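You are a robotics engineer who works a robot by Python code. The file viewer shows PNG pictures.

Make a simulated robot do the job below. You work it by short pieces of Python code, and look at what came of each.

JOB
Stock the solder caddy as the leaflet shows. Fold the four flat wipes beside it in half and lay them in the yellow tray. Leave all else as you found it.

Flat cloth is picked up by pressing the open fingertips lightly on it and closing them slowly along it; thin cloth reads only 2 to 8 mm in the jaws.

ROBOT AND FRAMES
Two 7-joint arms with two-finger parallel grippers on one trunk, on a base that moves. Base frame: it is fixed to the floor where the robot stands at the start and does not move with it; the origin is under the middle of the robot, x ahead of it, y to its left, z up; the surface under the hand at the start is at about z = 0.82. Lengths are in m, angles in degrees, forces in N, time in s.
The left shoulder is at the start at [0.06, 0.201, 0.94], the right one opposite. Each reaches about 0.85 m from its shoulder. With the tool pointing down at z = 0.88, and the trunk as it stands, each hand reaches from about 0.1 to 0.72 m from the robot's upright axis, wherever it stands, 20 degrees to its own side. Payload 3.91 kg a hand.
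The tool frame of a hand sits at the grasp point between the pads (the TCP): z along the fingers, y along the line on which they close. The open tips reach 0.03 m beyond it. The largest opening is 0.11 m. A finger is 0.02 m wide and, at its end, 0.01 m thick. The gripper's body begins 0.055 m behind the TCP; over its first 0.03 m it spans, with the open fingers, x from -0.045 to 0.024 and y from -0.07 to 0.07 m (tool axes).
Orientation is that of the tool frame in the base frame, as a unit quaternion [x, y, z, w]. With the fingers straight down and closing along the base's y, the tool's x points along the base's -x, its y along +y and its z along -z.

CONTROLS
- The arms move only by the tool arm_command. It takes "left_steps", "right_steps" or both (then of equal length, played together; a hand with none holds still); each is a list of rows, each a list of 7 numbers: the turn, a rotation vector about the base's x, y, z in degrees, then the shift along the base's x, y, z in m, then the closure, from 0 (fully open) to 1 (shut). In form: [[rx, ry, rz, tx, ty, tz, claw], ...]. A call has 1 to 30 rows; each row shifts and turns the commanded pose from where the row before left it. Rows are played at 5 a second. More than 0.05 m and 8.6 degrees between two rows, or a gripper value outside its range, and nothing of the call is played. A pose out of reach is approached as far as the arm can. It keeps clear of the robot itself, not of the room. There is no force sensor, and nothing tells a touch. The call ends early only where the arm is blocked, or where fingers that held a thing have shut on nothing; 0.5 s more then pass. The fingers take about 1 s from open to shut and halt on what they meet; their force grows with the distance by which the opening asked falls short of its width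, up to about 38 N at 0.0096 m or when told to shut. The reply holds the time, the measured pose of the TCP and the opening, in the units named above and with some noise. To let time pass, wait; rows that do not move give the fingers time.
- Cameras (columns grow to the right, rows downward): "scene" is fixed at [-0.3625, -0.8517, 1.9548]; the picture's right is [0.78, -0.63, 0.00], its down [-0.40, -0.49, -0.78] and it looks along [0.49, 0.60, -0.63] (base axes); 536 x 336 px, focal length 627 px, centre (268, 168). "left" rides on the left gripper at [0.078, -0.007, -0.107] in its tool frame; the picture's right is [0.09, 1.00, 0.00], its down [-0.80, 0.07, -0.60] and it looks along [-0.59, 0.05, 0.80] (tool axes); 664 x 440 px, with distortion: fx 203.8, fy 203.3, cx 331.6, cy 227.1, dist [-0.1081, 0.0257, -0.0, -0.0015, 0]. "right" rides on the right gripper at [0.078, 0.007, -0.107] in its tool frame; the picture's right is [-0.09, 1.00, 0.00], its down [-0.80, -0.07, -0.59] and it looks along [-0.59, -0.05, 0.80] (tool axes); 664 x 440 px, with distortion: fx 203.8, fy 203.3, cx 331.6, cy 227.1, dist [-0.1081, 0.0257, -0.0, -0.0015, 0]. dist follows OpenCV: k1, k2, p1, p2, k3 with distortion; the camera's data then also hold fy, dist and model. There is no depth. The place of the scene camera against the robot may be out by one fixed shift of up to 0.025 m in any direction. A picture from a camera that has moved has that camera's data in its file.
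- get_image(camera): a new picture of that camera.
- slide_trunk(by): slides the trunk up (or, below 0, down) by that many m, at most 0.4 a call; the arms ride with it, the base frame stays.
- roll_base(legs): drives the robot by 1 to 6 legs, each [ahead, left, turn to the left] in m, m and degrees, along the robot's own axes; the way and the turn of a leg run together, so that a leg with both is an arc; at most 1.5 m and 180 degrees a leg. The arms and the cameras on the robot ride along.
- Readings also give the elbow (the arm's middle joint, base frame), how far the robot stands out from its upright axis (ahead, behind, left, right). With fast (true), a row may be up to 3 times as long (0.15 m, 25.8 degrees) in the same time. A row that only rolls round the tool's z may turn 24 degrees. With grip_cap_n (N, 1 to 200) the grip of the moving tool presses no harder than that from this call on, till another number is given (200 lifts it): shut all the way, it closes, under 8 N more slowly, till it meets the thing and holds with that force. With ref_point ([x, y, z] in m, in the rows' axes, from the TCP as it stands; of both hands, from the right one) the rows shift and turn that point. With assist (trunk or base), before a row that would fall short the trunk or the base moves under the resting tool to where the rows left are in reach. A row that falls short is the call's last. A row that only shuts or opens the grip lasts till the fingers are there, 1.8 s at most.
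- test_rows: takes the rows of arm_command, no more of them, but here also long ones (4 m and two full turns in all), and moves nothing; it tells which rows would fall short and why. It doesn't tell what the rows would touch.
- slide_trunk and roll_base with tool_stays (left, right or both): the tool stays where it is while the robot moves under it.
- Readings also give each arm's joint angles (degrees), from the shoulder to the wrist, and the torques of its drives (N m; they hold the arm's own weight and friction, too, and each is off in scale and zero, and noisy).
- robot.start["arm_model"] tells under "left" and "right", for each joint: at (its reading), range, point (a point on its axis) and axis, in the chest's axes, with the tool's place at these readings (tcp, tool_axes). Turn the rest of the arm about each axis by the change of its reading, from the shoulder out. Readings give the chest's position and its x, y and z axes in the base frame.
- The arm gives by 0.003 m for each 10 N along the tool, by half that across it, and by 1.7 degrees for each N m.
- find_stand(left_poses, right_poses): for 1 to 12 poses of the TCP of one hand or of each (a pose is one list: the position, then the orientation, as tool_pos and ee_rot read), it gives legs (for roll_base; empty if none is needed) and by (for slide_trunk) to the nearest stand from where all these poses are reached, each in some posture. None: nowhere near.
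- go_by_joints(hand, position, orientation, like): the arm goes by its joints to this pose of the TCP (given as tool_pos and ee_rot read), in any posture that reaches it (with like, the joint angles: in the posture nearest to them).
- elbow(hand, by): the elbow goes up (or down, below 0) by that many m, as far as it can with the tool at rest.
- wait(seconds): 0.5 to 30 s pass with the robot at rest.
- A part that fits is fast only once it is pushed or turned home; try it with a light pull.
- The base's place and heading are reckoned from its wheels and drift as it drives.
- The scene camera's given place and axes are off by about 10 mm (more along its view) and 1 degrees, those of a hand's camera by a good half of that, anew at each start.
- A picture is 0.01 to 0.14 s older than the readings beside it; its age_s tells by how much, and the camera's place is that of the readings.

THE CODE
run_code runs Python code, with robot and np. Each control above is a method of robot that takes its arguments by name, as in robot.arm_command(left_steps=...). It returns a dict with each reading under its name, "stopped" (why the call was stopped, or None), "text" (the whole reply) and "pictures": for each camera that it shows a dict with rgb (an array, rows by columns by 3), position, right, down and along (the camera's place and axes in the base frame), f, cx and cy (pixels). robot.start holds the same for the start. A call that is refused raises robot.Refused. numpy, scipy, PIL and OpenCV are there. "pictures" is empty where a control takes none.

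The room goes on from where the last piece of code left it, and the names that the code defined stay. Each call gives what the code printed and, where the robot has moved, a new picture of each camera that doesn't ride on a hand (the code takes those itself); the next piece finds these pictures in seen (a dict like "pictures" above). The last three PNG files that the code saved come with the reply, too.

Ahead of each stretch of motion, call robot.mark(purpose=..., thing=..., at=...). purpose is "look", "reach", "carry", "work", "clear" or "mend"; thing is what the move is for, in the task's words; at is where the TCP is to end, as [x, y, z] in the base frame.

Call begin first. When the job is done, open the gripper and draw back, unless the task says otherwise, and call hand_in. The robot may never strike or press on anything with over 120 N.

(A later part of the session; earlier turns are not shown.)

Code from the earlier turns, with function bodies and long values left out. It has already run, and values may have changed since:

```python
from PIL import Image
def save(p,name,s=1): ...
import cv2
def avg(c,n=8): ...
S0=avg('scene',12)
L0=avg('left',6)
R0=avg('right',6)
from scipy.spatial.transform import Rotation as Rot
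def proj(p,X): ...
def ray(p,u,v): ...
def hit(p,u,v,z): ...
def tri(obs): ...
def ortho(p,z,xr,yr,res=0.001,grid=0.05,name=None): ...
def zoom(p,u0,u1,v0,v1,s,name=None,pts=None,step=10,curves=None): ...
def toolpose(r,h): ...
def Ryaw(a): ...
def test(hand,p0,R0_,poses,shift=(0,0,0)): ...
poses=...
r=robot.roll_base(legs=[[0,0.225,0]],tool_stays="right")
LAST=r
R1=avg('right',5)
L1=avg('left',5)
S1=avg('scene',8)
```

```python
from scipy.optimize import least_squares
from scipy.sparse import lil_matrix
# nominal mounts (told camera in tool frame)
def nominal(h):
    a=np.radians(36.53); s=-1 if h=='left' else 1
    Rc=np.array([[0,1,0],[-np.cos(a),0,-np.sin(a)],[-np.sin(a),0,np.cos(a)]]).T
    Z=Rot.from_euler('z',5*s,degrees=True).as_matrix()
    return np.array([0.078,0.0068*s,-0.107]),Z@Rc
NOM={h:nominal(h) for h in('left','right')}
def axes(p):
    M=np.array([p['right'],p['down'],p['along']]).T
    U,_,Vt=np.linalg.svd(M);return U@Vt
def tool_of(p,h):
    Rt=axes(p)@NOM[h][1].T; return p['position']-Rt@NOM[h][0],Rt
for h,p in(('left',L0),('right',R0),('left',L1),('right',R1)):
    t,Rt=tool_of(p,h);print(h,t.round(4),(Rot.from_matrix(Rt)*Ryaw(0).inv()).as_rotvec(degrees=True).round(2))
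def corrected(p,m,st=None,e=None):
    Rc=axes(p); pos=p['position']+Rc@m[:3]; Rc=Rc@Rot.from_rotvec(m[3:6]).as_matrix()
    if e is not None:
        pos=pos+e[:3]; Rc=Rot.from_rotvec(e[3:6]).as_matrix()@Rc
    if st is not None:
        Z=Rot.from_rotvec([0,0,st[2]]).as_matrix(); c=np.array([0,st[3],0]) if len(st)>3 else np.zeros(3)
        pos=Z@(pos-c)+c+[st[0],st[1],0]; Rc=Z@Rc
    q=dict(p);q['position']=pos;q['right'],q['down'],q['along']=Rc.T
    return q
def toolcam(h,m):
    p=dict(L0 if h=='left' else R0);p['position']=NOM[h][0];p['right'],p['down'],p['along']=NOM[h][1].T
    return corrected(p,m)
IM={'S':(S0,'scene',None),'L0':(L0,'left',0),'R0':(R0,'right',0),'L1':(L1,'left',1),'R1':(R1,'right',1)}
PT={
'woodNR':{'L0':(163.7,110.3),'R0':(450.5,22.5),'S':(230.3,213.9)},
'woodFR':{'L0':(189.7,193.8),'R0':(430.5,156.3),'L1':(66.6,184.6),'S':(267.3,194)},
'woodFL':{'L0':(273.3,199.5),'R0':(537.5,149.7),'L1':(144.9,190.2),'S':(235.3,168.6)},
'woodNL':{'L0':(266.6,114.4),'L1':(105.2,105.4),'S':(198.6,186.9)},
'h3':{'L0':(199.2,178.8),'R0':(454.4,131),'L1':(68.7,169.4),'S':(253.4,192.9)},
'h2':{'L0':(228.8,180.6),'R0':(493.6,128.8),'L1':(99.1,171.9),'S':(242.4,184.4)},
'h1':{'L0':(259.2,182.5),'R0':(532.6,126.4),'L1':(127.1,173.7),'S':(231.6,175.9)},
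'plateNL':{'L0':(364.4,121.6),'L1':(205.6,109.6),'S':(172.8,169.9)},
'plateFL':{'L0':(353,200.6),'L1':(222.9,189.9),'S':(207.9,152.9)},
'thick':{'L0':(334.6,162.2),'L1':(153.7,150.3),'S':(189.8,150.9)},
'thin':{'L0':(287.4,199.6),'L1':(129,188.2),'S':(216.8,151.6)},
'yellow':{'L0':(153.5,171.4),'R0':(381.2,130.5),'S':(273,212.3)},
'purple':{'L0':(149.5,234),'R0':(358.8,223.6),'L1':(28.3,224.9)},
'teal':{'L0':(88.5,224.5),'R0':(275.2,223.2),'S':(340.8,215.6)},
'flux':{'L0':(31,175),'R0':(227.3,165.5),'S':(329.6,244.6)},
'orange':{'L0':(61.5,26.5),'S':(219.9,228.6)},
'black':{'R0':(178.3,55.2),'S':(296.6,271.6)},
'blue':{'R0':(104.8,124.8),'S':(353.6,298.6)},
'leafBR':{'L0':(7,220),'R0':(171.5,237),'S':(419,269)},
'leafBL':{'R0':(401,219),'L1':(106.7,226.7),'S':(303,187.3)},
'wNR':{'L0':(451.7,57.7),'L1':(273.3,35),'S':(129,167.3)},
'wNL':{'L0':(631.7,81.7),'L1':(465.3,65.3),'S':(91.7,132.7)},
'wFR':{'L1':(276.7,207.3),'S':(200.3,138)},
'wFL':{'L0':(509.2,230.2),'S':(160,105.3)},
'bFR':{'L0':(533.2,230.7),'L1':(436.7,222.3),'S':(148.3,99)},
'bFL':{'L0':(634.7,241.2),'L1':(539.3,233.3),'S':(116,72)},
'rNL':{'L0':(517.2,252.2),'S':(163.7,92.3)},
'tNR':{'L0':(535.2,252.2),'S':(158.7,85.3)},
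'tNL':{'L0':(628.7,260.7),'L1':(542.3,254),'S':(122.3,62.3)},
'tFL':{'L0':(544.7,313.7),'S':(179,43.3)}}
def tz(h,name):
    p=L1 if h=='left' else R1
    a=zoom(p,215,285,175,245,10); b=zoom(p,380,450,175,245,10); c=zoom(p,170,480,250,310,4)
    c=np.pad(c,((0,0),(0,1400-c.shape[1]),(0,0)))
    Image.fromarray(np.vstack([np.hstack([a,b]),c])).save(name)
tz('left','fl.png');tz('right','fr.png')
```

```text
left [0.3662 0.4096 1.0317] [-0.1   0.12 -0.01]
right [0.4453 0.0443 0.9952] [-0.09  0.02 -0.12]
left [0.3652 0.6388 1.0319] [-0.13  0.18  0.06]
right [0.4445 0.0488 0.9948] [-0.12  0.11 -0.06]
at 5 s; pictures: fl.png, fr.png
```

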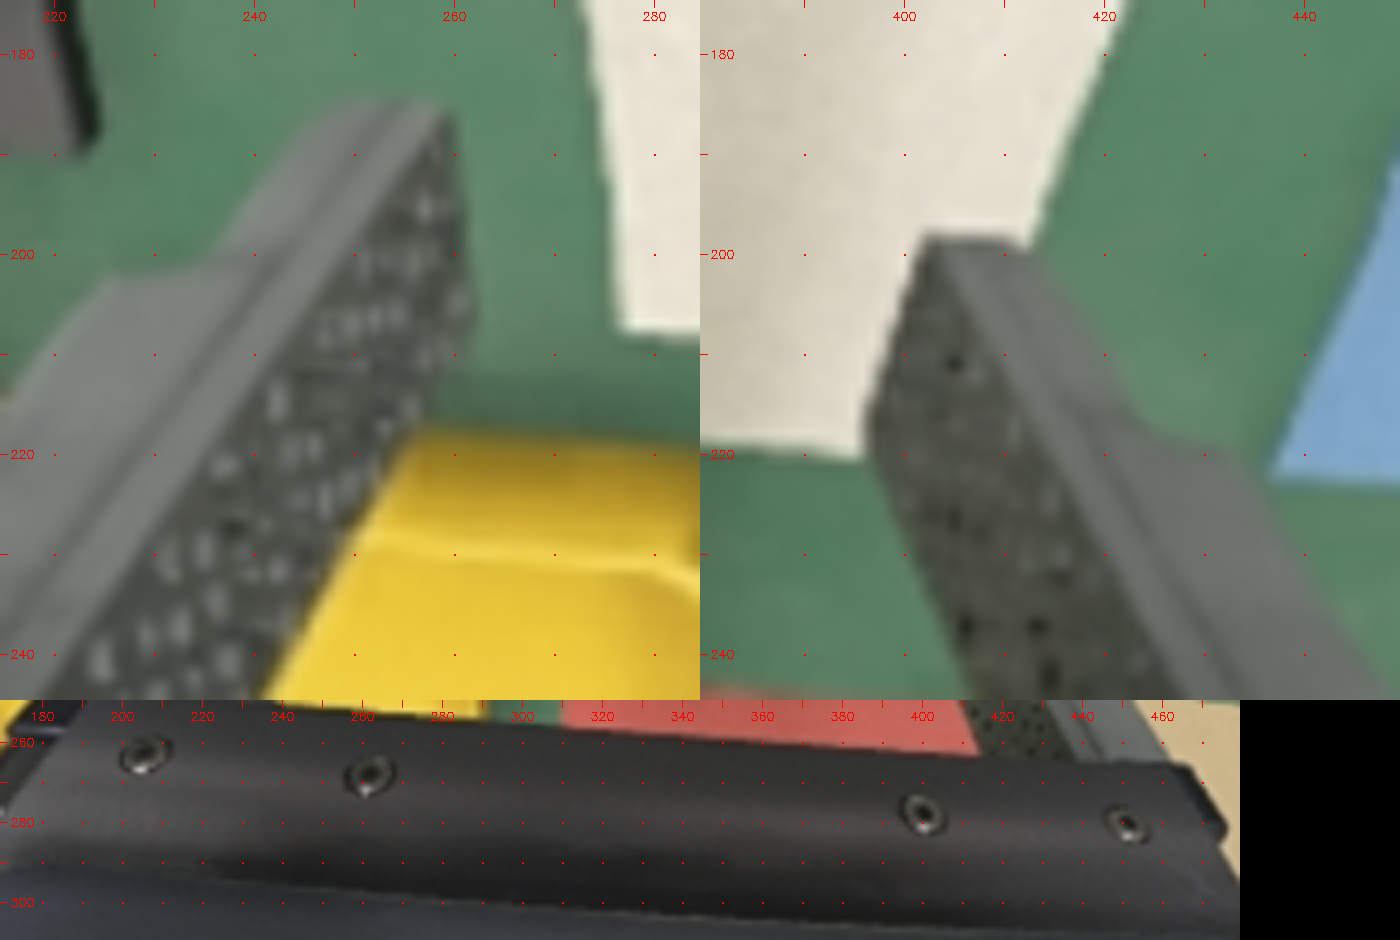

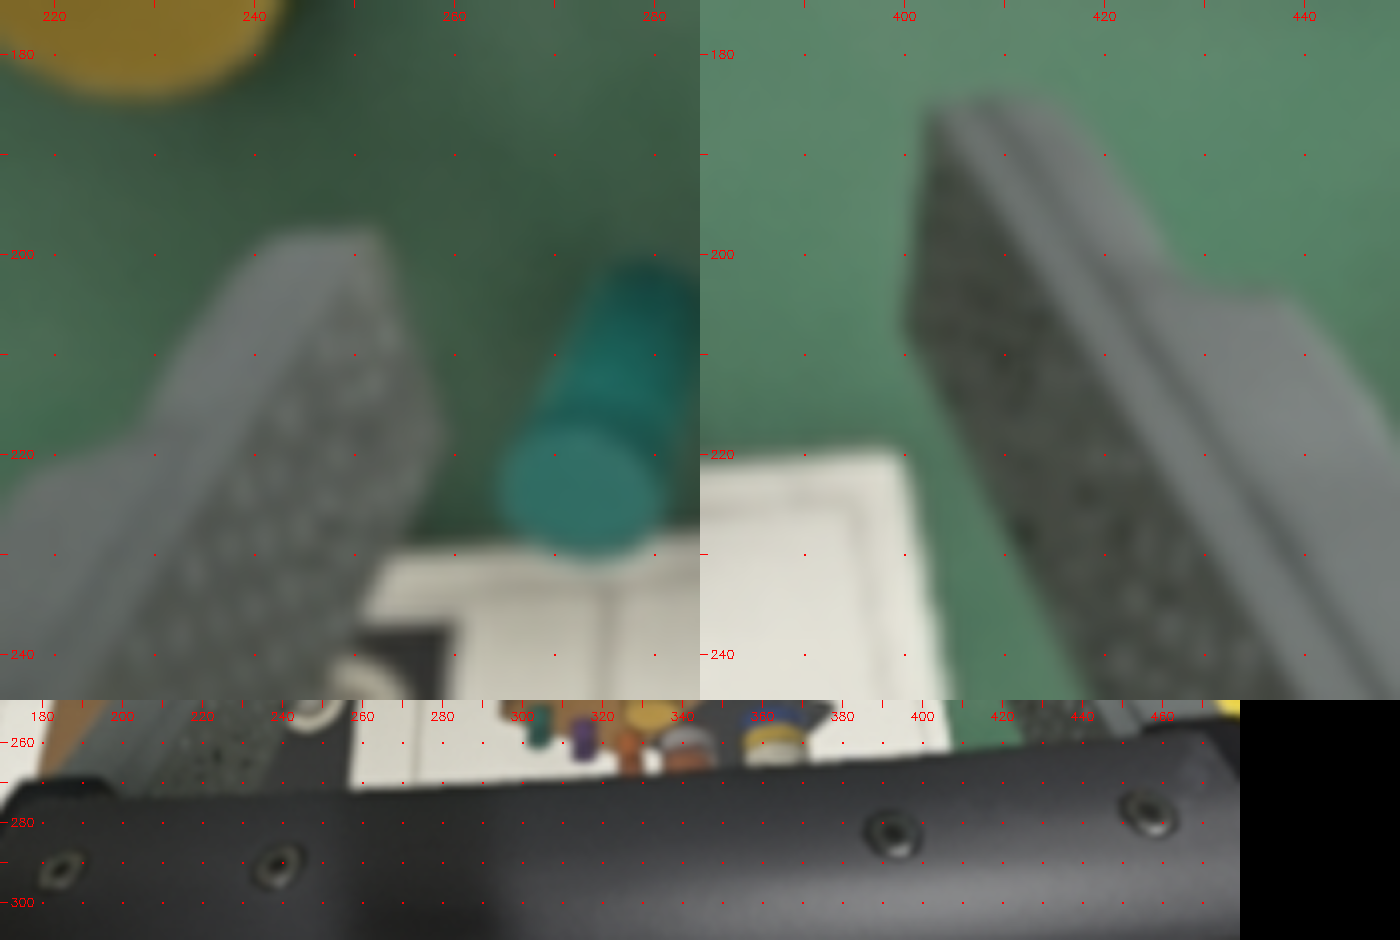

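```python
for h,p,rr in(('left',L1,LAST),('right',R1,LAST)):
    t,Rm=toolpose(rr,h); print(h,Rm.T@(p['position']-t))
NOM['left']=(np.array([0.0765,-0.0067,-0.1069]),NOM['left'][1]);NOM['right']=(np.array([0.0765,0.0070,-0.1058]),NOM['right'][1])
FING={'left':[((0.01,-0.055,0.03),(259.7,184.3)),((-0.01,-0.055,0.03),(262.3,207)),((0.01,0.055,0.03),(402,197.8)),((-0.01,0.055,0.03),(395.7,218.5))],
'right':[((0.01,-0.055,0.03),(252.5,197.2)),((-0.01,-0.055,0.03),(259.4,219)),((0.01,0.055,0.03),(402.2,184.5)),((-0.01,0.055,0.03),(399.6,207.5))]}
SCR={'left':[(205.8,262.7),(261.6,268.2),(400.2,278.2),(451.4,280.5)],'right':[(185,291.6),(239,290.8),(392.8,283),(456.6,277.6)]}
V={}  # all unknowns
for c in('left','right','scene'):V['m_'+c]=np.zeros(6)
V['st0']=np.zeros(3);V['scr']=np.array([0.024,-0.066,0.052,0.03]);V['zt']=np.array([0.82]);V['zw']=np.array([0.845])
REF=1
for k,o in PT.items():
    V['P_'+k]=tri([(IM[i][0],*uv) for i,uv in o.items()])[0]
CIR={}   # name -> radius ; centre is V['P_'+name]
EDG={}   # (circle,image) -> edge pixels
ONT=['wNR','wNL','wFR','wFL','bFR','bFL','rNL','tNR','tNL','tFL']; ONW=['woodNR','woodFR','woodFL','woodNL','h1','h2','h3']
def cam(i,V_=None):
    V_=V_ or V; p,c,s=IM[i]
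    st=None
    if s is not None and s!=REF: st=V_['st%d'%s]
    return corrected(p,V_['m_'+c],st,V_.get('e_'+i))
def rays(p,uv):
    uv=np.asarray(uv,float)
    xd=(uv[:,0]-p['cx'])/p['f']; yd=(uv[:,1]-p['cy'])/p.get('fy',p['f']); x,y=xd,yd
    if 'dist' in p:
        k1,k2,p1,p2,k3=p['dist']
        for i in range(40):
            r2=x*x+y*y; rad=1+k1*r2+k2*r2*r2+k3*r2**3
            x,y=(xd-2*p1*x*y-p2*(r2+2*x*x))/rad,(yd-p1*(r2+2*y*y)-2*p2*x*y)/rad
    return np.stack([x,y,np.ones_like(x)],1)
def circ_res(q,C,r,E):
    uv,n,nrm=E
    d=n@np.array([q['right'],q['down'],q['along']]); X=q['position']+d*((C[2]-q['position'][2])/d[:,2])[:,None]
    v=X[:,:2]-C[:2]; v/=np.linalg.norm(v,axis=1)[:,None]
    Y=np.c_[C[:2]+r*v,np.full(len(v),C[2])]
    return np.nan_to_num(((proj(q,Y)-uv)*nrm).sum(1),nan=50)
def blocks():
    B=[]
    def deps(i):
        p,c,s=IM[i]; d=['m_'+c]
        if s is not None and s!=REF:d.append('st%d'%s)
        if 'e_'+i in V:d.append('e_'+i)
        return d
    for c,sp,sr in(('left',.004,.5),('right',.004,.5),('scene',.025,1.)):
        B.append((['m_'+c],lambda W,C,c=c,sp=sp,sr=sr:W['m_'+c]/np.r_[[sp]*3,[np.radians(sr)]*3],'prior'))
    for k in V:
        if k.startswith('st'): B.append(([k],lambda W,C,k=k:W[k]/np.array([.004,.004,np.radians(.4)]),'prior'))
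        if k.startswith('e_'): B.append(([k],lambda W,C,k=k:W[k]/np.r_[[.0004]*3,[np.radians(.06)]*3],'prior'))
    for h in FING:
        B.append((['m_'+h],lambda W,C,h=h:(proj(toolcam(h,W['m_'+h]),[a for a,b in FING[h]])-[b for a,b in FING[h]]).ravel()/0.5,'fing'+h))
        def f(W,C,h=h):
            x,z,y1,y2=W['scr'];return (proj(toolcam(h,W['m_'+h]),[[x,-y1,z],[x,-y2,z],[x,y2,z],[x,y1,z]])-SCR[h]).ravel()/0.4
        B.append((['m_'+h,'scr'],f,'scr'+h))
    for k,o in PT.items():
        for i,uv in o.items():
            if (k,i) in EDG: continue
            B.append((['P_'+k]+deps(i),lambda W,C,k=k,i=i,uv=uv:np.nan_to_num(proj(C(i),W['P_'+k])-uv,nan=50)/0.7,k+'@'+i))
    for (k,i),E in EDG.items():
        w=np.sqrt(min(1,8/len(E[0])))/0.3
        B.append((['P_'+k,'r_'+k]+deps(i),lambda W,C,k=k,i=i,E=E,w=w:circ_res(C(i),W['P_'+k],W['r_'+k][0],E)*w,k+'#'+i))
    for k in ONT:
        if 'P_'+k in V:B.append((['P_'+k,'zt'],lambda W,C,k=k:(W['P_'+k][2:]-W['zt']-0.001)/.001,'z'))
    for k in ONW:
        if 'P_'+k in V:B.append((['P_'+k,'zw'],lambda W,C,k=k:(W['P_'+k][2:]-W['zw'])/.0001,'z'))
    return B
def solve(it=8,verbose=True):
    B=blocks(); keys=[k for k in V if any(k in b[0] for b in B)]; off={};n=0
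    for k in keys:off[k]=n;n+=len(V[k])
    def mk(W):
        cache={}
        def C(i):
            if i not in cache:cache[i]=cam(i,W)
            return cache[i]
        return C
    for t in range(it):
        C=mk(V); r0=[b[1](V,C) for b in B]; ro=np.cumsum([0]+[len(a) for a in r0]); J=np.zeros((ro[-1],n))
        for k in keys:
            idx=[j for j,b in enumerate(B) if k in b[0]]
            for a in range(len(V[k])):
                W=dict(V);W[k]=V[k].copy();W[k][a]+=1e-6;C2=mk(W) if k[:2] in('m_','st','e_') else C
                for j in idx:J[ro[j]:ro[j+1],off[k]+a]=(B[j][1](W,C2)-r0[j])/1e-6
        r=np.concatenate(r0); w=np.ones_like(r)
        for j,b in enumerate(B):
            if b[2] not in('prior','z'):
                s=2.0 if '#' not in b[2] else 2*np.sqrt(min(1,8/len(r0[j])))
                w[ro[j]:ro[j+1]]=1/np.sqrt(1+(r0[j]/s)**2) if t>0 else 1/np.sqrt(1+np.abs(r0[j]/s))
        A=J*w[:,None];H=A.T@A+np.eye(n)*1;dx=-np.linalg.solve(H,A.T@(r*w))
        for k in keys:V[k]=V[k]+dx[off[k]:off[k]+len(V[k])]
    sd=np.sqrt(np.diag(np.linalg.inv(H)))
    global SD; SD={k:sd[off[k]:off[k]+len(V[k])] for k in keys}
    if verbose:
        print('big residuals',[(b[2],round(float(np.sqrt(np.mean(a**2))),1)) for b,a in zip(B,r0) if np.sqrt(np.mean(a**2))>(1.5 if '#' not in b[2] else 1.5*np.sqrt(min(1,8/len(a))))])
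        for c in('left','right','scene'):print(c,(V['m_'+c][:3]*1e3).round(1),np.degrees(V['m_'+c][3:]).round(2),'sd',(SD['m_'+c][:3]*1e3).round(1),np.degrees(SD['m_'+c][3:]).round(2))
def show(ks):
    for k in ks:
        kk='P_'+k if 'P_'+k in V else k
        print(k,V[kk].round(4),(SD.get(kk,np.zeros(1))*1e3).round(1),V.get('r_'+k,np.zeros(0)).round(4))
solve(12);show(['st0','scr','zt','zw']+list(PT))
```

```text
left [ 0.07641403 -0.00671403 -0.10693417]
right [ 0.0764      0.00688819 -0.10591399]
big residuals [('tNR@S', 2.9)]
left [ 2.1  1.5 -4.2] [ 0.52 -0.46 -0.69] sd [0.2 0.6 0.4] [0.2  0.08 0.07]
right [ 4.  -1.7  3.2] [-0.41 -0.34  0.16] sd [0.4 0.6 0.4] [0.25 0.14 0.08]
scene [  2.3   7.  -10.3] [ 1.13 -0.32  0.87] sd [6.8 7.1 7. ] [0.24 0.22 0.22]
st0 [0.0001 0.0004 0.0003] [0.8 1.  1.3] []
scr [ 0.0221 -0.0624  0.0458  0.0252] [1.3 1.1 1.1 0.6] []
zt [0.8185] [1.6] []
zw [0.8445] [0.8] []
woodNR [0.3272 0.1721 0.8445] [1.  1.1 0.8] []
woodFR [0.4573 0.1727 0.8445] [1.1 1.1 0.8] []
woodFL [0.4557 0.3184 0.8445] [1.1 1.1 0.8] []
woodNL [0.3259 0.3175 0.8445] [0.9 1.1 0.8] []
h3 [0.4276 0.1977 0.8445] [1.  1.1 0.8] []
h2 [0.4273 0.2478 0.8445] [1.  1.1 0.8] []
h1 [0.4267 0.2979 0.8445] [1.  1.1 0.8] []
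plateNL [0.3254 0.4514 0.8266] [1.  1.  1.9] []
plateFL [0.453  0.4536 0.8278] [1.4 1.1 2. ] []
thick [0.3661 0.4126 0.8987] [0.9 1.1 1.4] []
thin [0.4214 0.3548 0.9023] [1.1 1.3 1.4] []
yellow [0.4245 0.1104 0.8342] [1.2 1.2 1.5] []
purple [0.5391 0.077  0.8669] [1.3 1.3 1.3] []
teal [ 0.5279 -0.0405  0.8665] [1.6 1.6 1.6] []
flux [ 0.4426 -0.0865  0.8518] [1.4 1.7 1.5] []
orange [0.2587 0.1201 0.8692] [1.1 1.9 1.6] []
black [ 0.3251 -0.0977  0.8452] [1.3 1.7 2. ] []
blue [ 0.3756 -0.2376  0.8349] [1.6 2.3 1.7] []
leafBR [ 0.5712 -0.268   0.8225] [2.1 2.6 1.8] []
leafBL [0.5708 0.1525 0.8189] [1.5 1.3 1.6] []
wNR [0.2345 0.5523 0.8197] [0.9 0.8 1.6] []
wNL [0.2381 0.8022 0.8194] [1.1 1.4 1.7] []
wFR [0.485  0.5452 0.8194] [1.8 1.3 1.7] []
wFL [0.4901 0.7971 0.8195] [2.3 2.7 1.9] []
bFR [0.4851 0.8557 0.8196] [1.9 2.  1.8] []
bFL [0.4887 1.1049 0.8196] [2.1 3.4 1.8] []
rNL [0.5475 0.8598 0.8195] [2.8 3.2 1.9] []
tNR [0.5462 0.909  0.8195] [3.1 3.7 1.9] []
tNL [0.5462 1.1586 0.8194] [2.6 4.  1.8] []
tFL [0.7967 1.148  0.8195] [5.  5.9 1.9] []
at 5 s; pictures: none, as the robot has not moved
```

```python
from scipy.ndimage import map_coordinates, gaussian_filter1d
del PT['tNR']['S']; del PT['tNR']; ONT.remove('tNR'); V.pop('P_tNR')
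for k,r_ in dict(h1=.0115,h2=.0115,h3=.0115,big=.0255,yellow=.028,white=.028,blue=.028,flux=.0245,black=.0235,purple=.0112,teal=.0112,orange=.0112,thick=.009,thin=.0045).items():
    V['r_'+k]=np.array([r_])
V['P_big']=hit(cam('L0'),241,138.5,0.8445);V['P_white']=hit(cam('S'),262,253.7,0.835);ONW.append('big')
PT['white']={'S':(262,253.7)};PT['big']={'S':(216.9,188.9)}
OPEN={i:0.11 for i in IM}
EXTRA={}  # image -> list of (centre top, r, height) that hide things
def gripmask(i):
    p,c,s=IM[i]; m=np.zeros(p['rgb'].shape[:2],np.uint8)
    if c=='scene':return m
    q=toolcam(c,V['m_'+c]); w=OPEN[i]/2
    for sy in(-1,1):
        for (z0,z1,th) in((0.031,0.0,0.011),(0.008,-0.055,0.019)):
            P_=np.array([[sx*0.0105,sy*y,z] for sx in(-1,1) for y in(w,w+th) for z in(z0,z1)])
            cv2.fillConvexPoly(m,cv2.convexHull(proj(q,P_).round().astype(np.int32)),1)
    pl={'left':[(150,280),(180,240),(470,262),(500,330),(560,440),(90,440)],'right':[(140,320),(172,267),(482,250),(512,300),(600,440),(50,440)]}[c]
    cv2.fillPoly(m,[np.array(pl,np.int32)],1)
    return cv2.dilate(m,np.ones((5,5),np.uint8))
def ring(C,r,n=72,z=None):
    a=np.linspace(0,2*np.pi,n,endpoint=False)
    return np.c_[C[0]+r*np.cos(a),C[1]+r*np.sin(a),np.full(n,C[2] if z is None else z)]
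def cylmask(q,m,C,r,h):
    uv=proj(q,np.vstack([ring(C,r+.002,24),ring(C,r+.002,24,C[2]-h)]))
    if np.isfinite(uv).all() and np.abs(uv).max()<3000: cv2.fillConvexPoly(m,cv2.convexHull(uv.round().astype(np.int32)),1)
def find_edges(q,C,r,mask=None,rng=2.0,thr=4,n=None,sel=None):
    per=np.nansum(np.linalg.norm(np.diff(proj(q,ring(C,r)),axis=0),axis=1)); n=n or int(np.clip(per/1.5,16,72))
    X=ring(C,r,n); uv=proj(q,X); tg=np.roll(uv,-1,0)-np.roll(uv,1,0); nr=np.c_[tg[:,1],-tg[:,0]]; nr/=np.linalg.norm(nr,axis=1)[:,None]
    H,W=q['rgb'].shape[:2]; im=q['rgb'].astype(float); ts=np.arange(-rng-1.5,rng+1.51,0.25); out=[];ns=[]
    for j,(a,b) in enumerate(zip(uv,nr)):
        if not np.isfinite(a).all() or not np.isfinite(b).all() or a[0]<4 or a[1]<4 or a[0]>W-5 or a[1]>H-5: continue
        if mask is not None and mask[int(round(a[1])),int(round(a[0]))]: continue
        if sel is not None and not sel(X[j]-C): continue
        pts=a+ts[:,None]*b
        pr=np.stack([map_coordinates(im[...,c],[pts[:,1],pts[:,0]],order=1,mode='nearest') for c in range(3)],1)
        g=np.linalg.norm(gaussian_filter1d(pr,2.4,axis=0,order=1,mode='nearest'),axis=1)*4
        lo,hi=6,len(ts)-6; k=lo+np.argmax(g[lo:hi])
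        if k in(lo,hi-1) or g[k]<thr: continue
        dk=(g[k-1]-g[k+1])/(2*(g[k-1]-2*g[k]+g[k+1]))
        out.append(a+(ts[k]+0.25*dk)*b);ns.append(b)
    return np.array(out),np.array(ns)
GONE={}  # name -> set of images in which it no longer stands at its first place
def hiders(i,k):
    q=cam(i); m=gripmask(i)
    for name,r_ in(('thick',.0145),('thin',.008)):
        if name!=k: cylmask(q,m,V['P_'+name],r_,.075)
    for C,r_,h in EXTRA.get(i,[]): cylmask(q,m,C,r_,h)
    return m
def grab(i,ks,rng=2.0):
    q=cam(i)
    for k in ks:
        uv,nr=find_edges(q,V['P_'+k],V['r_'+k][0],hiders(i,k),rng)
        if len(uv)>=8: EDG[(k,i)]=(uv,rays(q,uv),nr)
        else: EDG.pop((k,i),None)
def overlay(i,ks,name,box=None,s=3):
    q=cam(i); H,W=q['rgb'].shape[:2]; box=box or(0,W,0,min(H,300))
    cur=[proj(q,ring(V['P_'+k],V['r_'+k][0],40)) for k in ks]
    zoom(q,*box,s,name,curves=cur,step=20)
VIS={'L0':['h1','h2','h3','big','yellow','white','flux','purple','orange','thick','thin'],'L1':['h1','h2','h3','big','yellow','thick','purple'],
'R0':['h1','h2','h3','big','yellow','white','flux','purple','teal','black','blue'],'R1':['h1','h2','h3','big','yellow','white','flux','purple','teal','black','blue']}
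for i in VIS: V['e_'+i]=np.zeros(6)
for rng in(3,1.5):
    for i,ks in VIS.items():grab(i,ks,rng)
    solve(5)
CK=[k[2:] for k in V if k.startswith('r_')]
show(['st0','zt','zw']+CK)
overlay('L0',VIS['L0'],'a.png',(0,400,0,260),4);overlay('R1',VIS['R1'],'b.png',(60,664,0,260),3)
```

```text
big residuals [('purple#L0', 2.3), ('thick#L0', 1.0), ('thick#L1', 2.0), ('purple#L1', 1.1), ('teal#R1', 0.8)]
left [ 2.2  1.  -4.2] [ 0.36 -0.51 -0.69] sd [0.2 0.4 0.4] [0.12 0.07 0.06]
right [ 3.8 -2.2  3.2] [-0.64 -0.29  0.18] sd [0.3 0.4 0.4] [0.13 0.09 0.06]
scene [ -2.3   7.4 -11.7] [ 1.17 -0.17  0.83] sd [6.1 6.3 6.1] [0.21 0.2  0.19]
big residuals []
left [ 2.2  1.  -4.2] [ 0.37 -0.5  -0.69] sd [0.2 0.4 0.4] [0.12 0.07 0.06]
right [ 3.9 -2.2  3.2] [-0.62 -0.31  0.18] sd [0.3 0.4 0.4] [0.13 0.09 0.06]
scene [ -2.4   7.4 -12. ] [ 1.17 -0.17  0.84] sd [6.1 6.3 6.1] [0.21 0.2  0.19]
st0 [-0.0008  0.0009 -0.0008] [0.5 0.6 1. ] []
zt [0.8187] [1.4] []
zw [0.8449] [0.6] []
h1 [0.4271 0.298  0.8449] [0.6 0.5 0.6] [0.0116]
h2 [0.4276 0.248  0.8449] [0.5 0.5 0.6] [0.0116]
h3 [0.4279 0.1979 0.8449] [0.6 0.5 0.6] [0.0116]
big [0.3613 0.2776 0.8449] [0.5 0.5 0.6] [0.0258]
yellow [0.4244 0.1108 0.8351] [0.6 0.5 0.7] [0.0284]
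white [0.305  0.011  0.8352] [0.6 0.6 0.8] [0.0284]
blue [ 0.3764 -0.2371  0.8346] [0.8 1.8 1.5] [0.0283]
flux [ 0.443  -0.0867  0.8519] [0.7 0.9 0.9] [0.025]
black [ 0.3251 -0.0969  0.8448] [0.7 1.2 1.8] [0.0239]
purple [0.5393 0.0776 0.8682] [0.7 0.5 0.7] [0.0115]
teal [ 0.5279 -0.0404  0.8677] [1.1 0.8 1.3] [0.0116]
orange [0.2585 0.1209 0.8691] [0.6 1.5 1.5] [0.0116]
thick [0.3652 0.4128 0.9015] [0.5 0.5 0.6] [0.0087]
thin [0.4211 0.3548 0.9026] [0.8 0.6 1.2] [0.0049]
at 5 s; pictures: a.png, b.png
```

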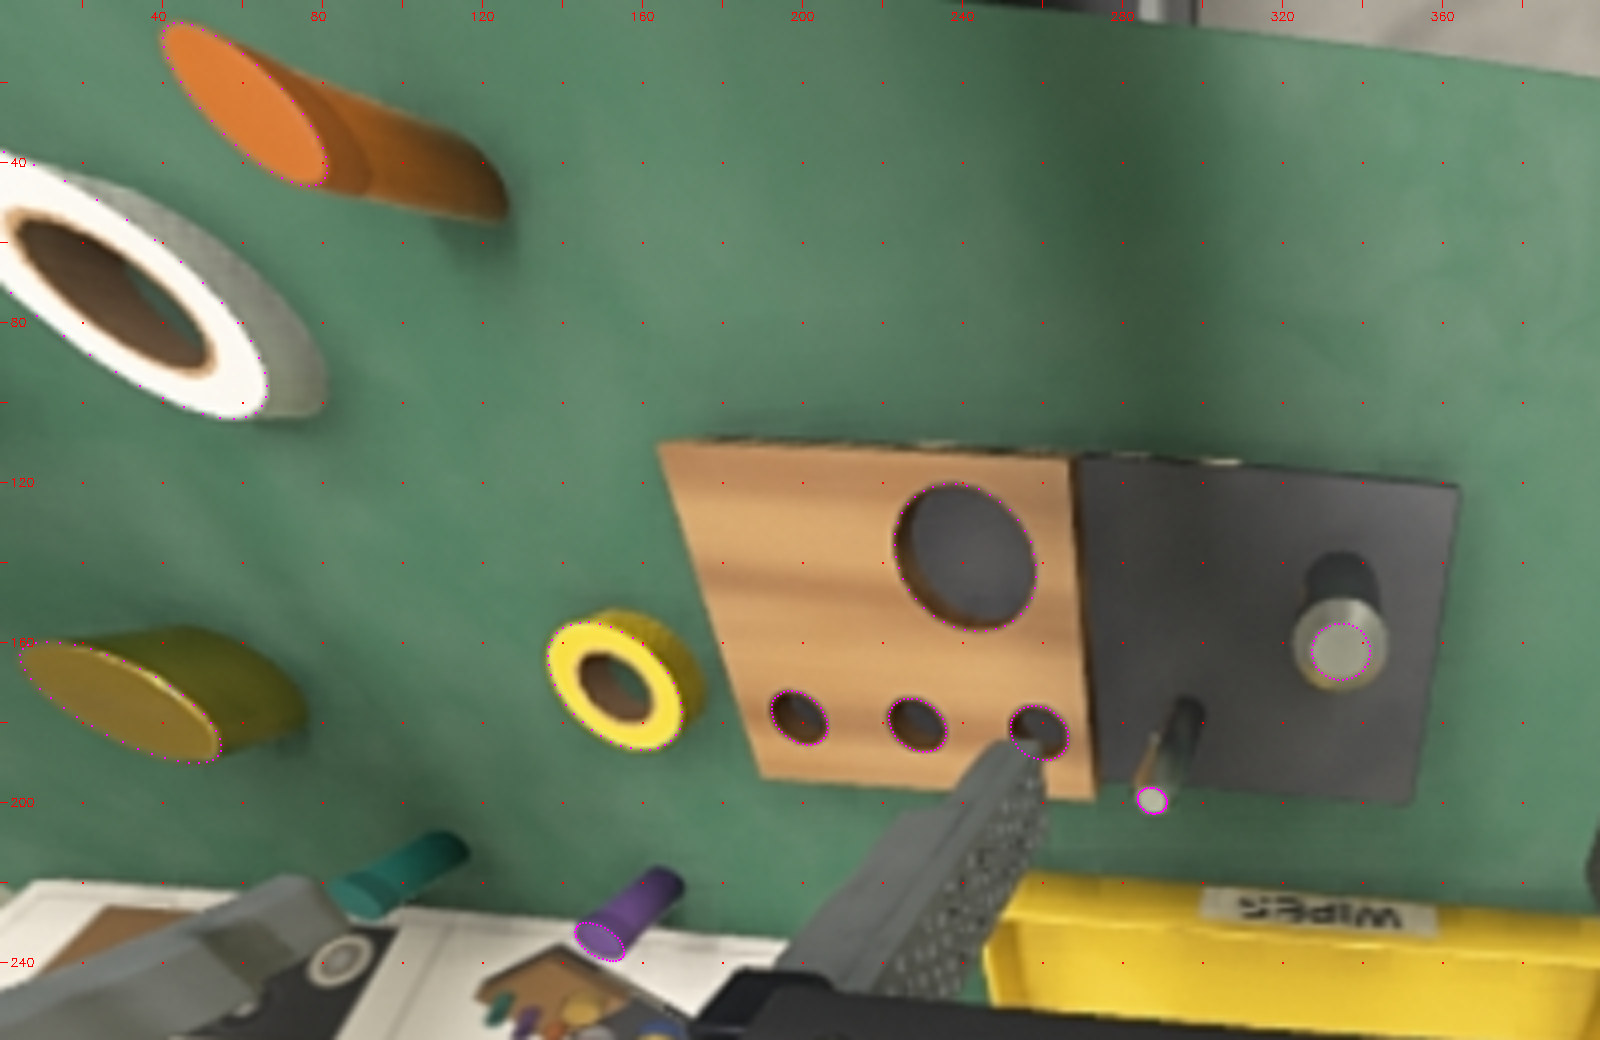

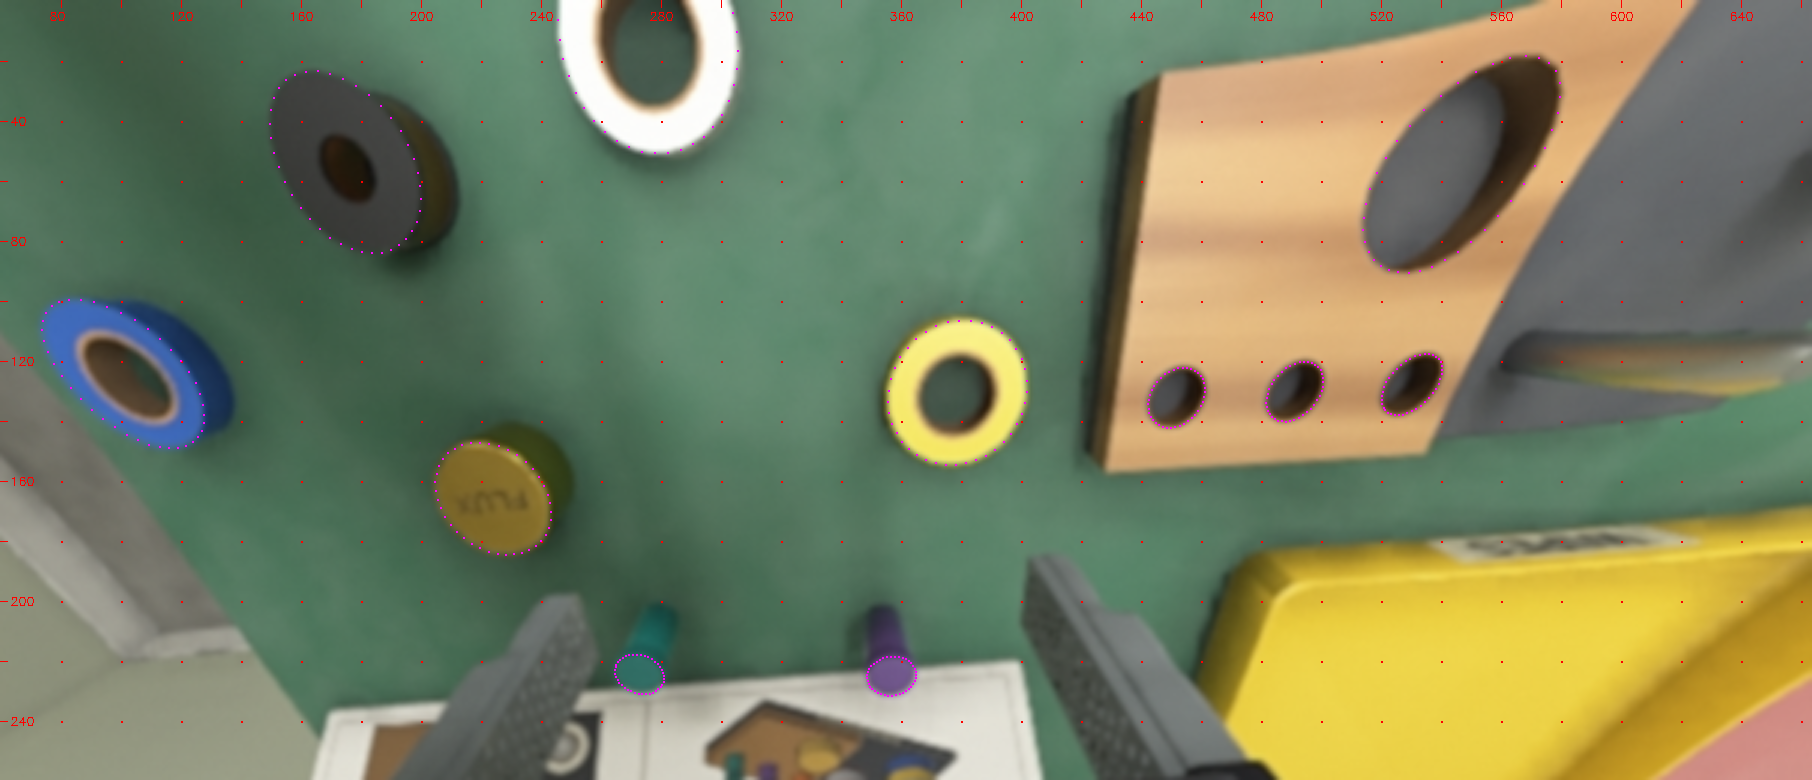

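```python
from scipy.spatial.transform import Slerp
CL={'left':0.0,'right':0.0}
def claw(w): return float(np.clip(1-w/0.11,0,1))
def cur(h): return np.array(LAST[h+'_tool_pos']),Rot.from_quat(LAST[h+'_ee_rot'])
def dense(h,wps,blend=0.04,start=None):
    p,R=start or cur(h); Ps=[p];Rs=[R];Cs=[CL[h]]
    for w in wps:
        Ps.append(np.array(w[0],float)); Rs.append(w[1] if len(w)>1 and w[1] is not None else Rs[-1]); Cs.append(claw(w[2]) if len(w)>2 and w[2] is not None else Cs[-1])
    Ps=np.array(Ps);n=len(Ps)-1; s=np.linspace(0,n,n*200+1)
    X=np.stack([np.interp(s,np.arange(n+1),Ps[:,k]) for k in range(3)],1)
    Ls=np.linalg.norm(np.diff(Ps,axis=0),axis=1)+1e-9
    for j in range(1,n):
        b=blend[j-1] if hasattr(blend,'__len__') else blend
        a0=min(b/Ls[j-1],0.5);a1=min(b/Ls[j],0.5)
        A=Ps[j]+(Ps[j-1]-Ps[j])*a0;Bq=Ps[j]+(Ps[j+1]-Ps[j])*a1
        m=(s>=j-a0)&(s<=j+a1); u=np.where(s[m]<j,0.5*(s[m]-(j-a0))/max(a0,1e-9),0.5+0.5*(s[m]-j)/max(a1,1e-9))[:,None]
        X[m]=(1-u)**2*A+2*u*(1-u)*Ps[j]+u**2*Bq
    return s,X,Slerp(np.arange(n+1),Rot.concatenate(Rs)),np.interp(s,np.arange(n+1),Cs)
def timing(Ds,v,w,acc,vend):
    s=Ds[0][0]; d=np.zeros(len(s)-1)
    vv=np.array(v,float)[np.minimum(s[:-1].astype(int),len(v)-1)] if hasattr(v,'__len__') else np.full(len(d),v)
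    for (_,X,SL,C) in Ds:
        R=SL(s); d=np.maximum(d,np.linalg.norm(np.diff(X,axis=0),axis=1)); d=np.maximum(d,np.degrees((R[1:]*R[:-1].inv()).magnitude())*vv/w); d=np.maximum(d,np.abs(np.diff(C))*vv/1.0)
    d+=1e-9; sp=np.r_[vv,vv[-1]].copy(); sp[0]=min(sp[0],0.03); sp[-1]=min(sp[-1],vend)
    for i in range(len(d)): sp[i+1]=min(sp[i+1],np.sqrt(sp[i]**2+2*acc*d[i]))
    for i in range(len(d)-1,-1,-1): sp[i]=min(sp[i],np.sqrt(sp[i+1]**2+2*acc*d[i]))
    t=np.r_[0,np.cumsum(d/((sp[1:]+sp[:-1])/2))]; N=max(1,int(np.ceil(t[-1]/0.2)))
    return np.interp(np.linspace(0,t[-1],N+1),t,s)
def plan(W,v=0.22,w=38,acc=0.5,blend=0.04,vend=0.02):
    Ds={h:dense(h,W[h],blend) for h in W}; sk=timing(list(Ds.values()),v,w,acc,vend); out={}
    for h,(s,X,SL,C) in Ds.items():
        Xk=np.stack([np.interp(sk,s,X[:,k]) for k in range(3)],1);Rk=SL(np.clip(sk,0,s[-1]));Ck=np.interp(sk,s,C)
        out[h]=np.c_[(Rk[1:]*Rk[:-1].inv()).as_rotvec(degrees=True),np.diff(Xk,axis=0),Ck[1:]]
    return out
def brief(r,hs):
    for h in hs:
        print(h,r[h+'_tool_pos'],'rot',(Rot.from_quat(r[h+'_ee_rot'])*Ryaw(0).inv()).as_rotvec(degrees=True).round(1),'open',r[h+'_opening'],'t',r['time'],'stopped',r['stopped'])
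def play(rows,**kw):
    global LAST
    n=len(next(iter(rows.values())))
    k=int(np.ceil(n/30)); cuts=np.linspace(0,n,k+1).round().astype(int)
    for a,b in zip(cuts[:-1],cuts[1:]):
        r=robot.arm_command(**{h+'_steps':np.asarray(rows[h])[a:b].tolist() for h in rows},**kw); LAST=r
        for h in rows: CL[h]=float(np.asarray(rows[h])[b-1,6])
        if r['stopped']: print('STOPPED',r['text']);break
    brief(r,rows); return r
def go(h,wps,cap=None,**kw):
    return play(plan({h:wps},**kw),**({'grip_cap_n':cap} if cap else {}))
def grip(h,w,cap=None,n=1):
    hs=[h] if isinstance(h,str) else h
    return play({x:np.array([[0,0,0,0,0,0,claw(w)]]*n) for x in hs},**({'grip_cap_n':cap} if cap else {}))
STAND=1;NI=[1]
def shot(h,n=3):
    NI[0]+=1; i=h[0].upper()+str(NI[0]); robot.get_image(camera=h); p=avg(h,n)
    IM[i]=(p,h,STAND);OPEN[i]=LAST[h+'_opening'];V['e_'+i]=np.zeros(6);RD[i]=LAST
    return i
RD={}
D=Ryaw(0)
P_=V['P_purple']
robot.mark(purpose="reach",thing="purple tube",at=[P_[0],P_[1],0.873])
r=go('right',[([P_[0],P_[1],0.95],D,0.05),([P_[0],P_[1],0.915],D,0.045)])
print(r['text'])
i=shot('right');print(i,tool_of(IM[i][0],'right')[0])
overlay(i,CK,'a.png',s=2)
```

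```text
right [0.5386, 0.0776, 0.9156] rot [0. 0. 0.] open 0.0462 t 7.5 stopped None
time: 7.5
left_tool_pos: [0.3637, 0.639, 1.032]
left_ee_rot: [0.0, 1.0, -0.001, -0.001]
left_opening: 0.1099
left_joint angles: [13.8, 0.9, -3.1, 86.7, -19.1, 86.5, -16.8]
left_joint torques: [-1.74, -7.72, 1.4, -7.25, -0.05, 0.02, 0.03]
left_elbow: [0.064, 0.548, 1.257]
right_tool_pos: [0.5386, 0.0776, 0.9156]
right_ee_rot: [0.0, 1.0, 0.0, 0.0]
right_opening: 0.0462
right_joint angles: [-14.4, 36.4, -2.8, 75.9, -18.7, 72.9, 18.5]
right_joint torques: [-5.38, -18.44, 0.82, -5.16, -0.01, 0.14, 0.11]
right_elbow: [0.254, -0.018, 1.213]
right joints allow a turn about the tool's z of: [200.0, -210.0]
trunk travel left (down, up): [-0.384, 0.206]
robot x, y, heading: [-0.0021, 0.2293, -0.1]
stands out: [0.59, 0.29, 0.48, 0.31]
chest position: [0.0008, 0.2302, 0.9398]
chest axes: [[1.0, 0.0011, -0.0017], [-0.0011, 1.0, -0.0006], [0.0017, 0.0006, 1.0]]
R2 [0.53856454 0.07752013 0.91557968]
at 8 s; pictures: scene, a.png
```

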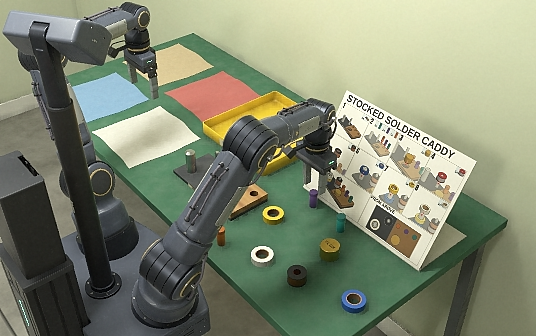

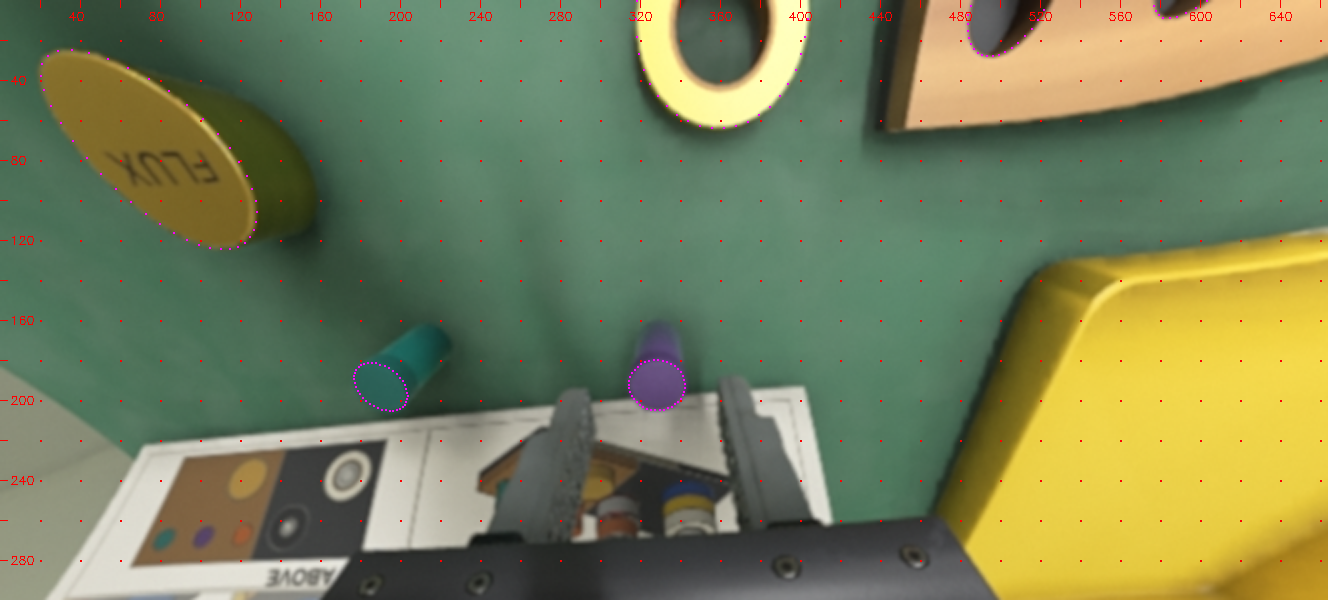

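```python
grab('R2',['purple','teal','flux','yellow','h3']);solve(3);show(['purple','teal','flux','h1','h2','h3','zt'])
P_=V['P_purple'].copy()
go('right',[([P_[0],P_[1],0.874],D)],v=0.12)
grip('right',0,cap=15)
GP=cur('right')[0]; print('offset',P_-GP)
i=shot('right');zoom(IM[i][0],250,410,150,290,6,'a.png',curves=[proj(cam(i),ring(P_,0.0115,40))])
```

```text
big residuals [('teal#R2', 0.6)]
left [ 2.2  0.9 -4.2] [ 0.35 -0.51 -0.71] sd [0.2 0.3 0.4] [0.11 0.06 0.06]
right [ 3.8 -2.3  3.1] [-0.66 -0.26  0.18] sd [0.3 0.3 0.4] [0.11 0.07 0.06]
scene [ -2.6   7.3 -10.7] [ 1.17 -0.17  0.81] sd [6.1 6.2 5.8] [0.21 0.2  0.19]
purple [0.5393 0.078  0.8686] [0.5 0.4 0.6] [0.0115]
teal [ 0.5279 -0.0401  0.8681] [0.6 0.6 0.8] [0.0117]
flux [ 0.4431 -0.0863  0.8522] [0.5 0.6 0.7] [0.0248]
h1 [0.4271 0.2982 0.8452] [0.4 0.4 0.5] [0.0116]
h2 [0.4276 0.2481 0.8452] [0.4 0.4 0.5] [0.0116]
h3 [0.428  0.1981 0.8451] [0.4 0.4 0.5] [0.0117]
zt [0.8188] [1.4] []
right [0.5389, 0.0777, 0.8742] rot [ 0.  -0.1  0. ] open 0.0462 t 8.5 stopped None
right [0.5389, 0.0778, 0.8745] rot [0.3 0.  0. ] open 0.0224 t 10.5 stopped None
offset [ 0.00036451  0.00019026 -0.0058754 ]
at 11 s; pictures: scene, a.png
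```

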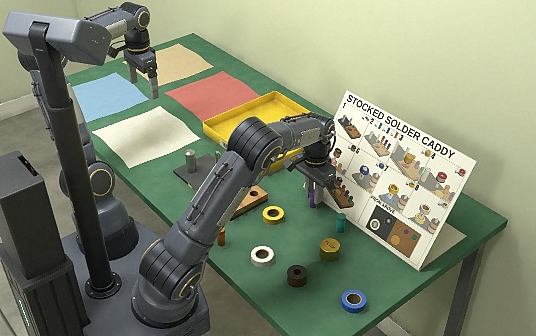

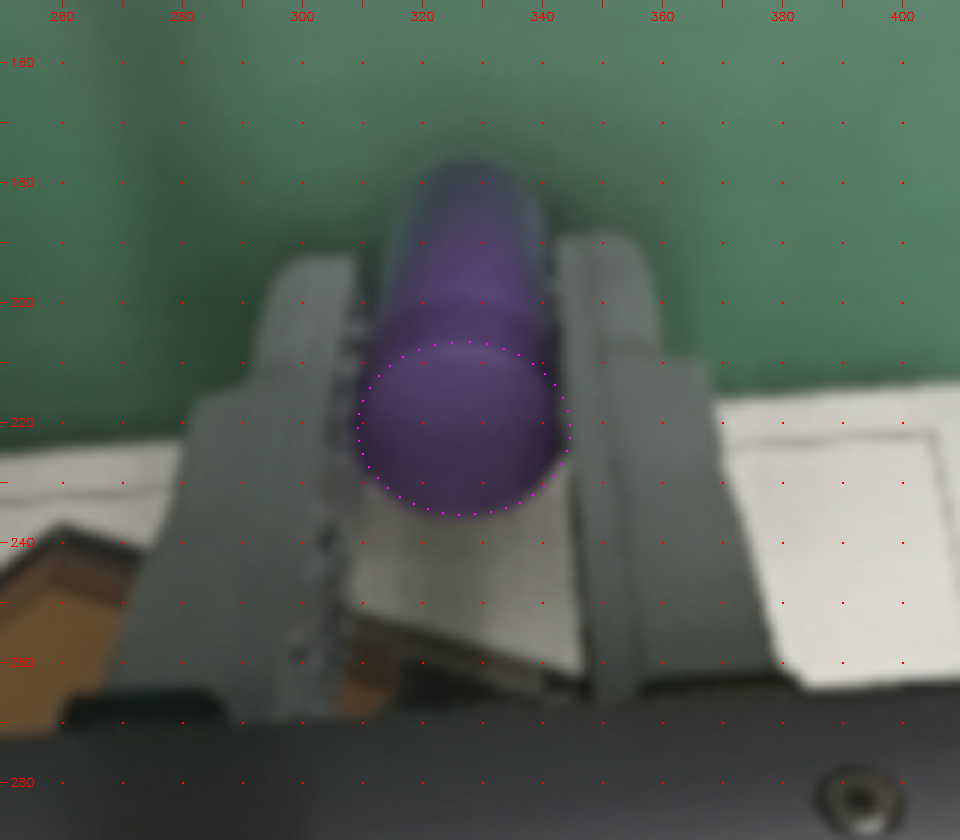

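```python
OFF=P_-GP; H=V['P_h2']
robot.mark(purpose="carry",thing="purple tube",at=[H[0],H[1],0.882])
tg=H[:2]-OFF[:2]
go('right',[([GP[0]-0.003,GP[1],0.93],D),([tg[0],tg[1],0.935],D),([tg[0],tg[1],0.908],D)],blend=0.03)
i=shot('right');t=cur('right')[0];top=t+OFF
EXTRA[i]=[(top,0.0115,0.05)]
grab(i,['h1','h2','h3','big','thin','yellow']);solve(3);show(['h1','h2','h3','big','thin','thick']);print(top)
q=cam(i);zoom(q,220,450,120,280,6,'a.png',curves=[proj(q,ring(top,0.0115,40)),proj(q,ring(top,0.0104,40,top[2]-0.0497))]+[proj(q,ring(V['P_'+k],0.0116,40)) for k in('h1','h2','h3')])
overlay(i,CK,'b.png',s=2)
```

```text
right [0.4274, 0.2487, 0.9072] rot [-0.5 -0.1  0. ] open 0.0224 t 12.5 stopped None
big residuals [('teal#R2', 0.6)]
left [ 2.2  0.9 -4.2] [ 0.36 -0.51 -0.71] sd [0.2 0.3 0.4] [0.11 0.06 0.06]
right [ 3.8 -2.3  3.2] [-0.65 -0.28  0.18] sd [0.2 0.3 0.4] [0.1  0.07 0.06]
scene [ -2.7   6.9 -10.9] [ 1.17 -0.17  0.81] sd [6.  6.2 5.8] [0.2  0.2  0.19]
h1 [0.4272 0.2982 0.8452] [0.4 0.3 0.5] [0.0117]
h2 [0.4276 0.2482 0.8452] [0.4 0.3 0.5] [0.0116]
h3 [0.428  0.1982 0.8452] [0.4 0.3 0.5] [0.0117]
big [0.3614 0.2778 0.8452] [0.4 0.3 0.5] [0.0258]
thin [0.4207 0.3552 0.9037] [0.4 0.4 0.5] [0.0049]
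thick [0.3652 0.4129 0.9017] [0.4 0.4 0.6] [0.0087]
[0.42776451 0.24889026 0.9013246 ]
at 13 s; pictures: scene, a.png, b.png
```

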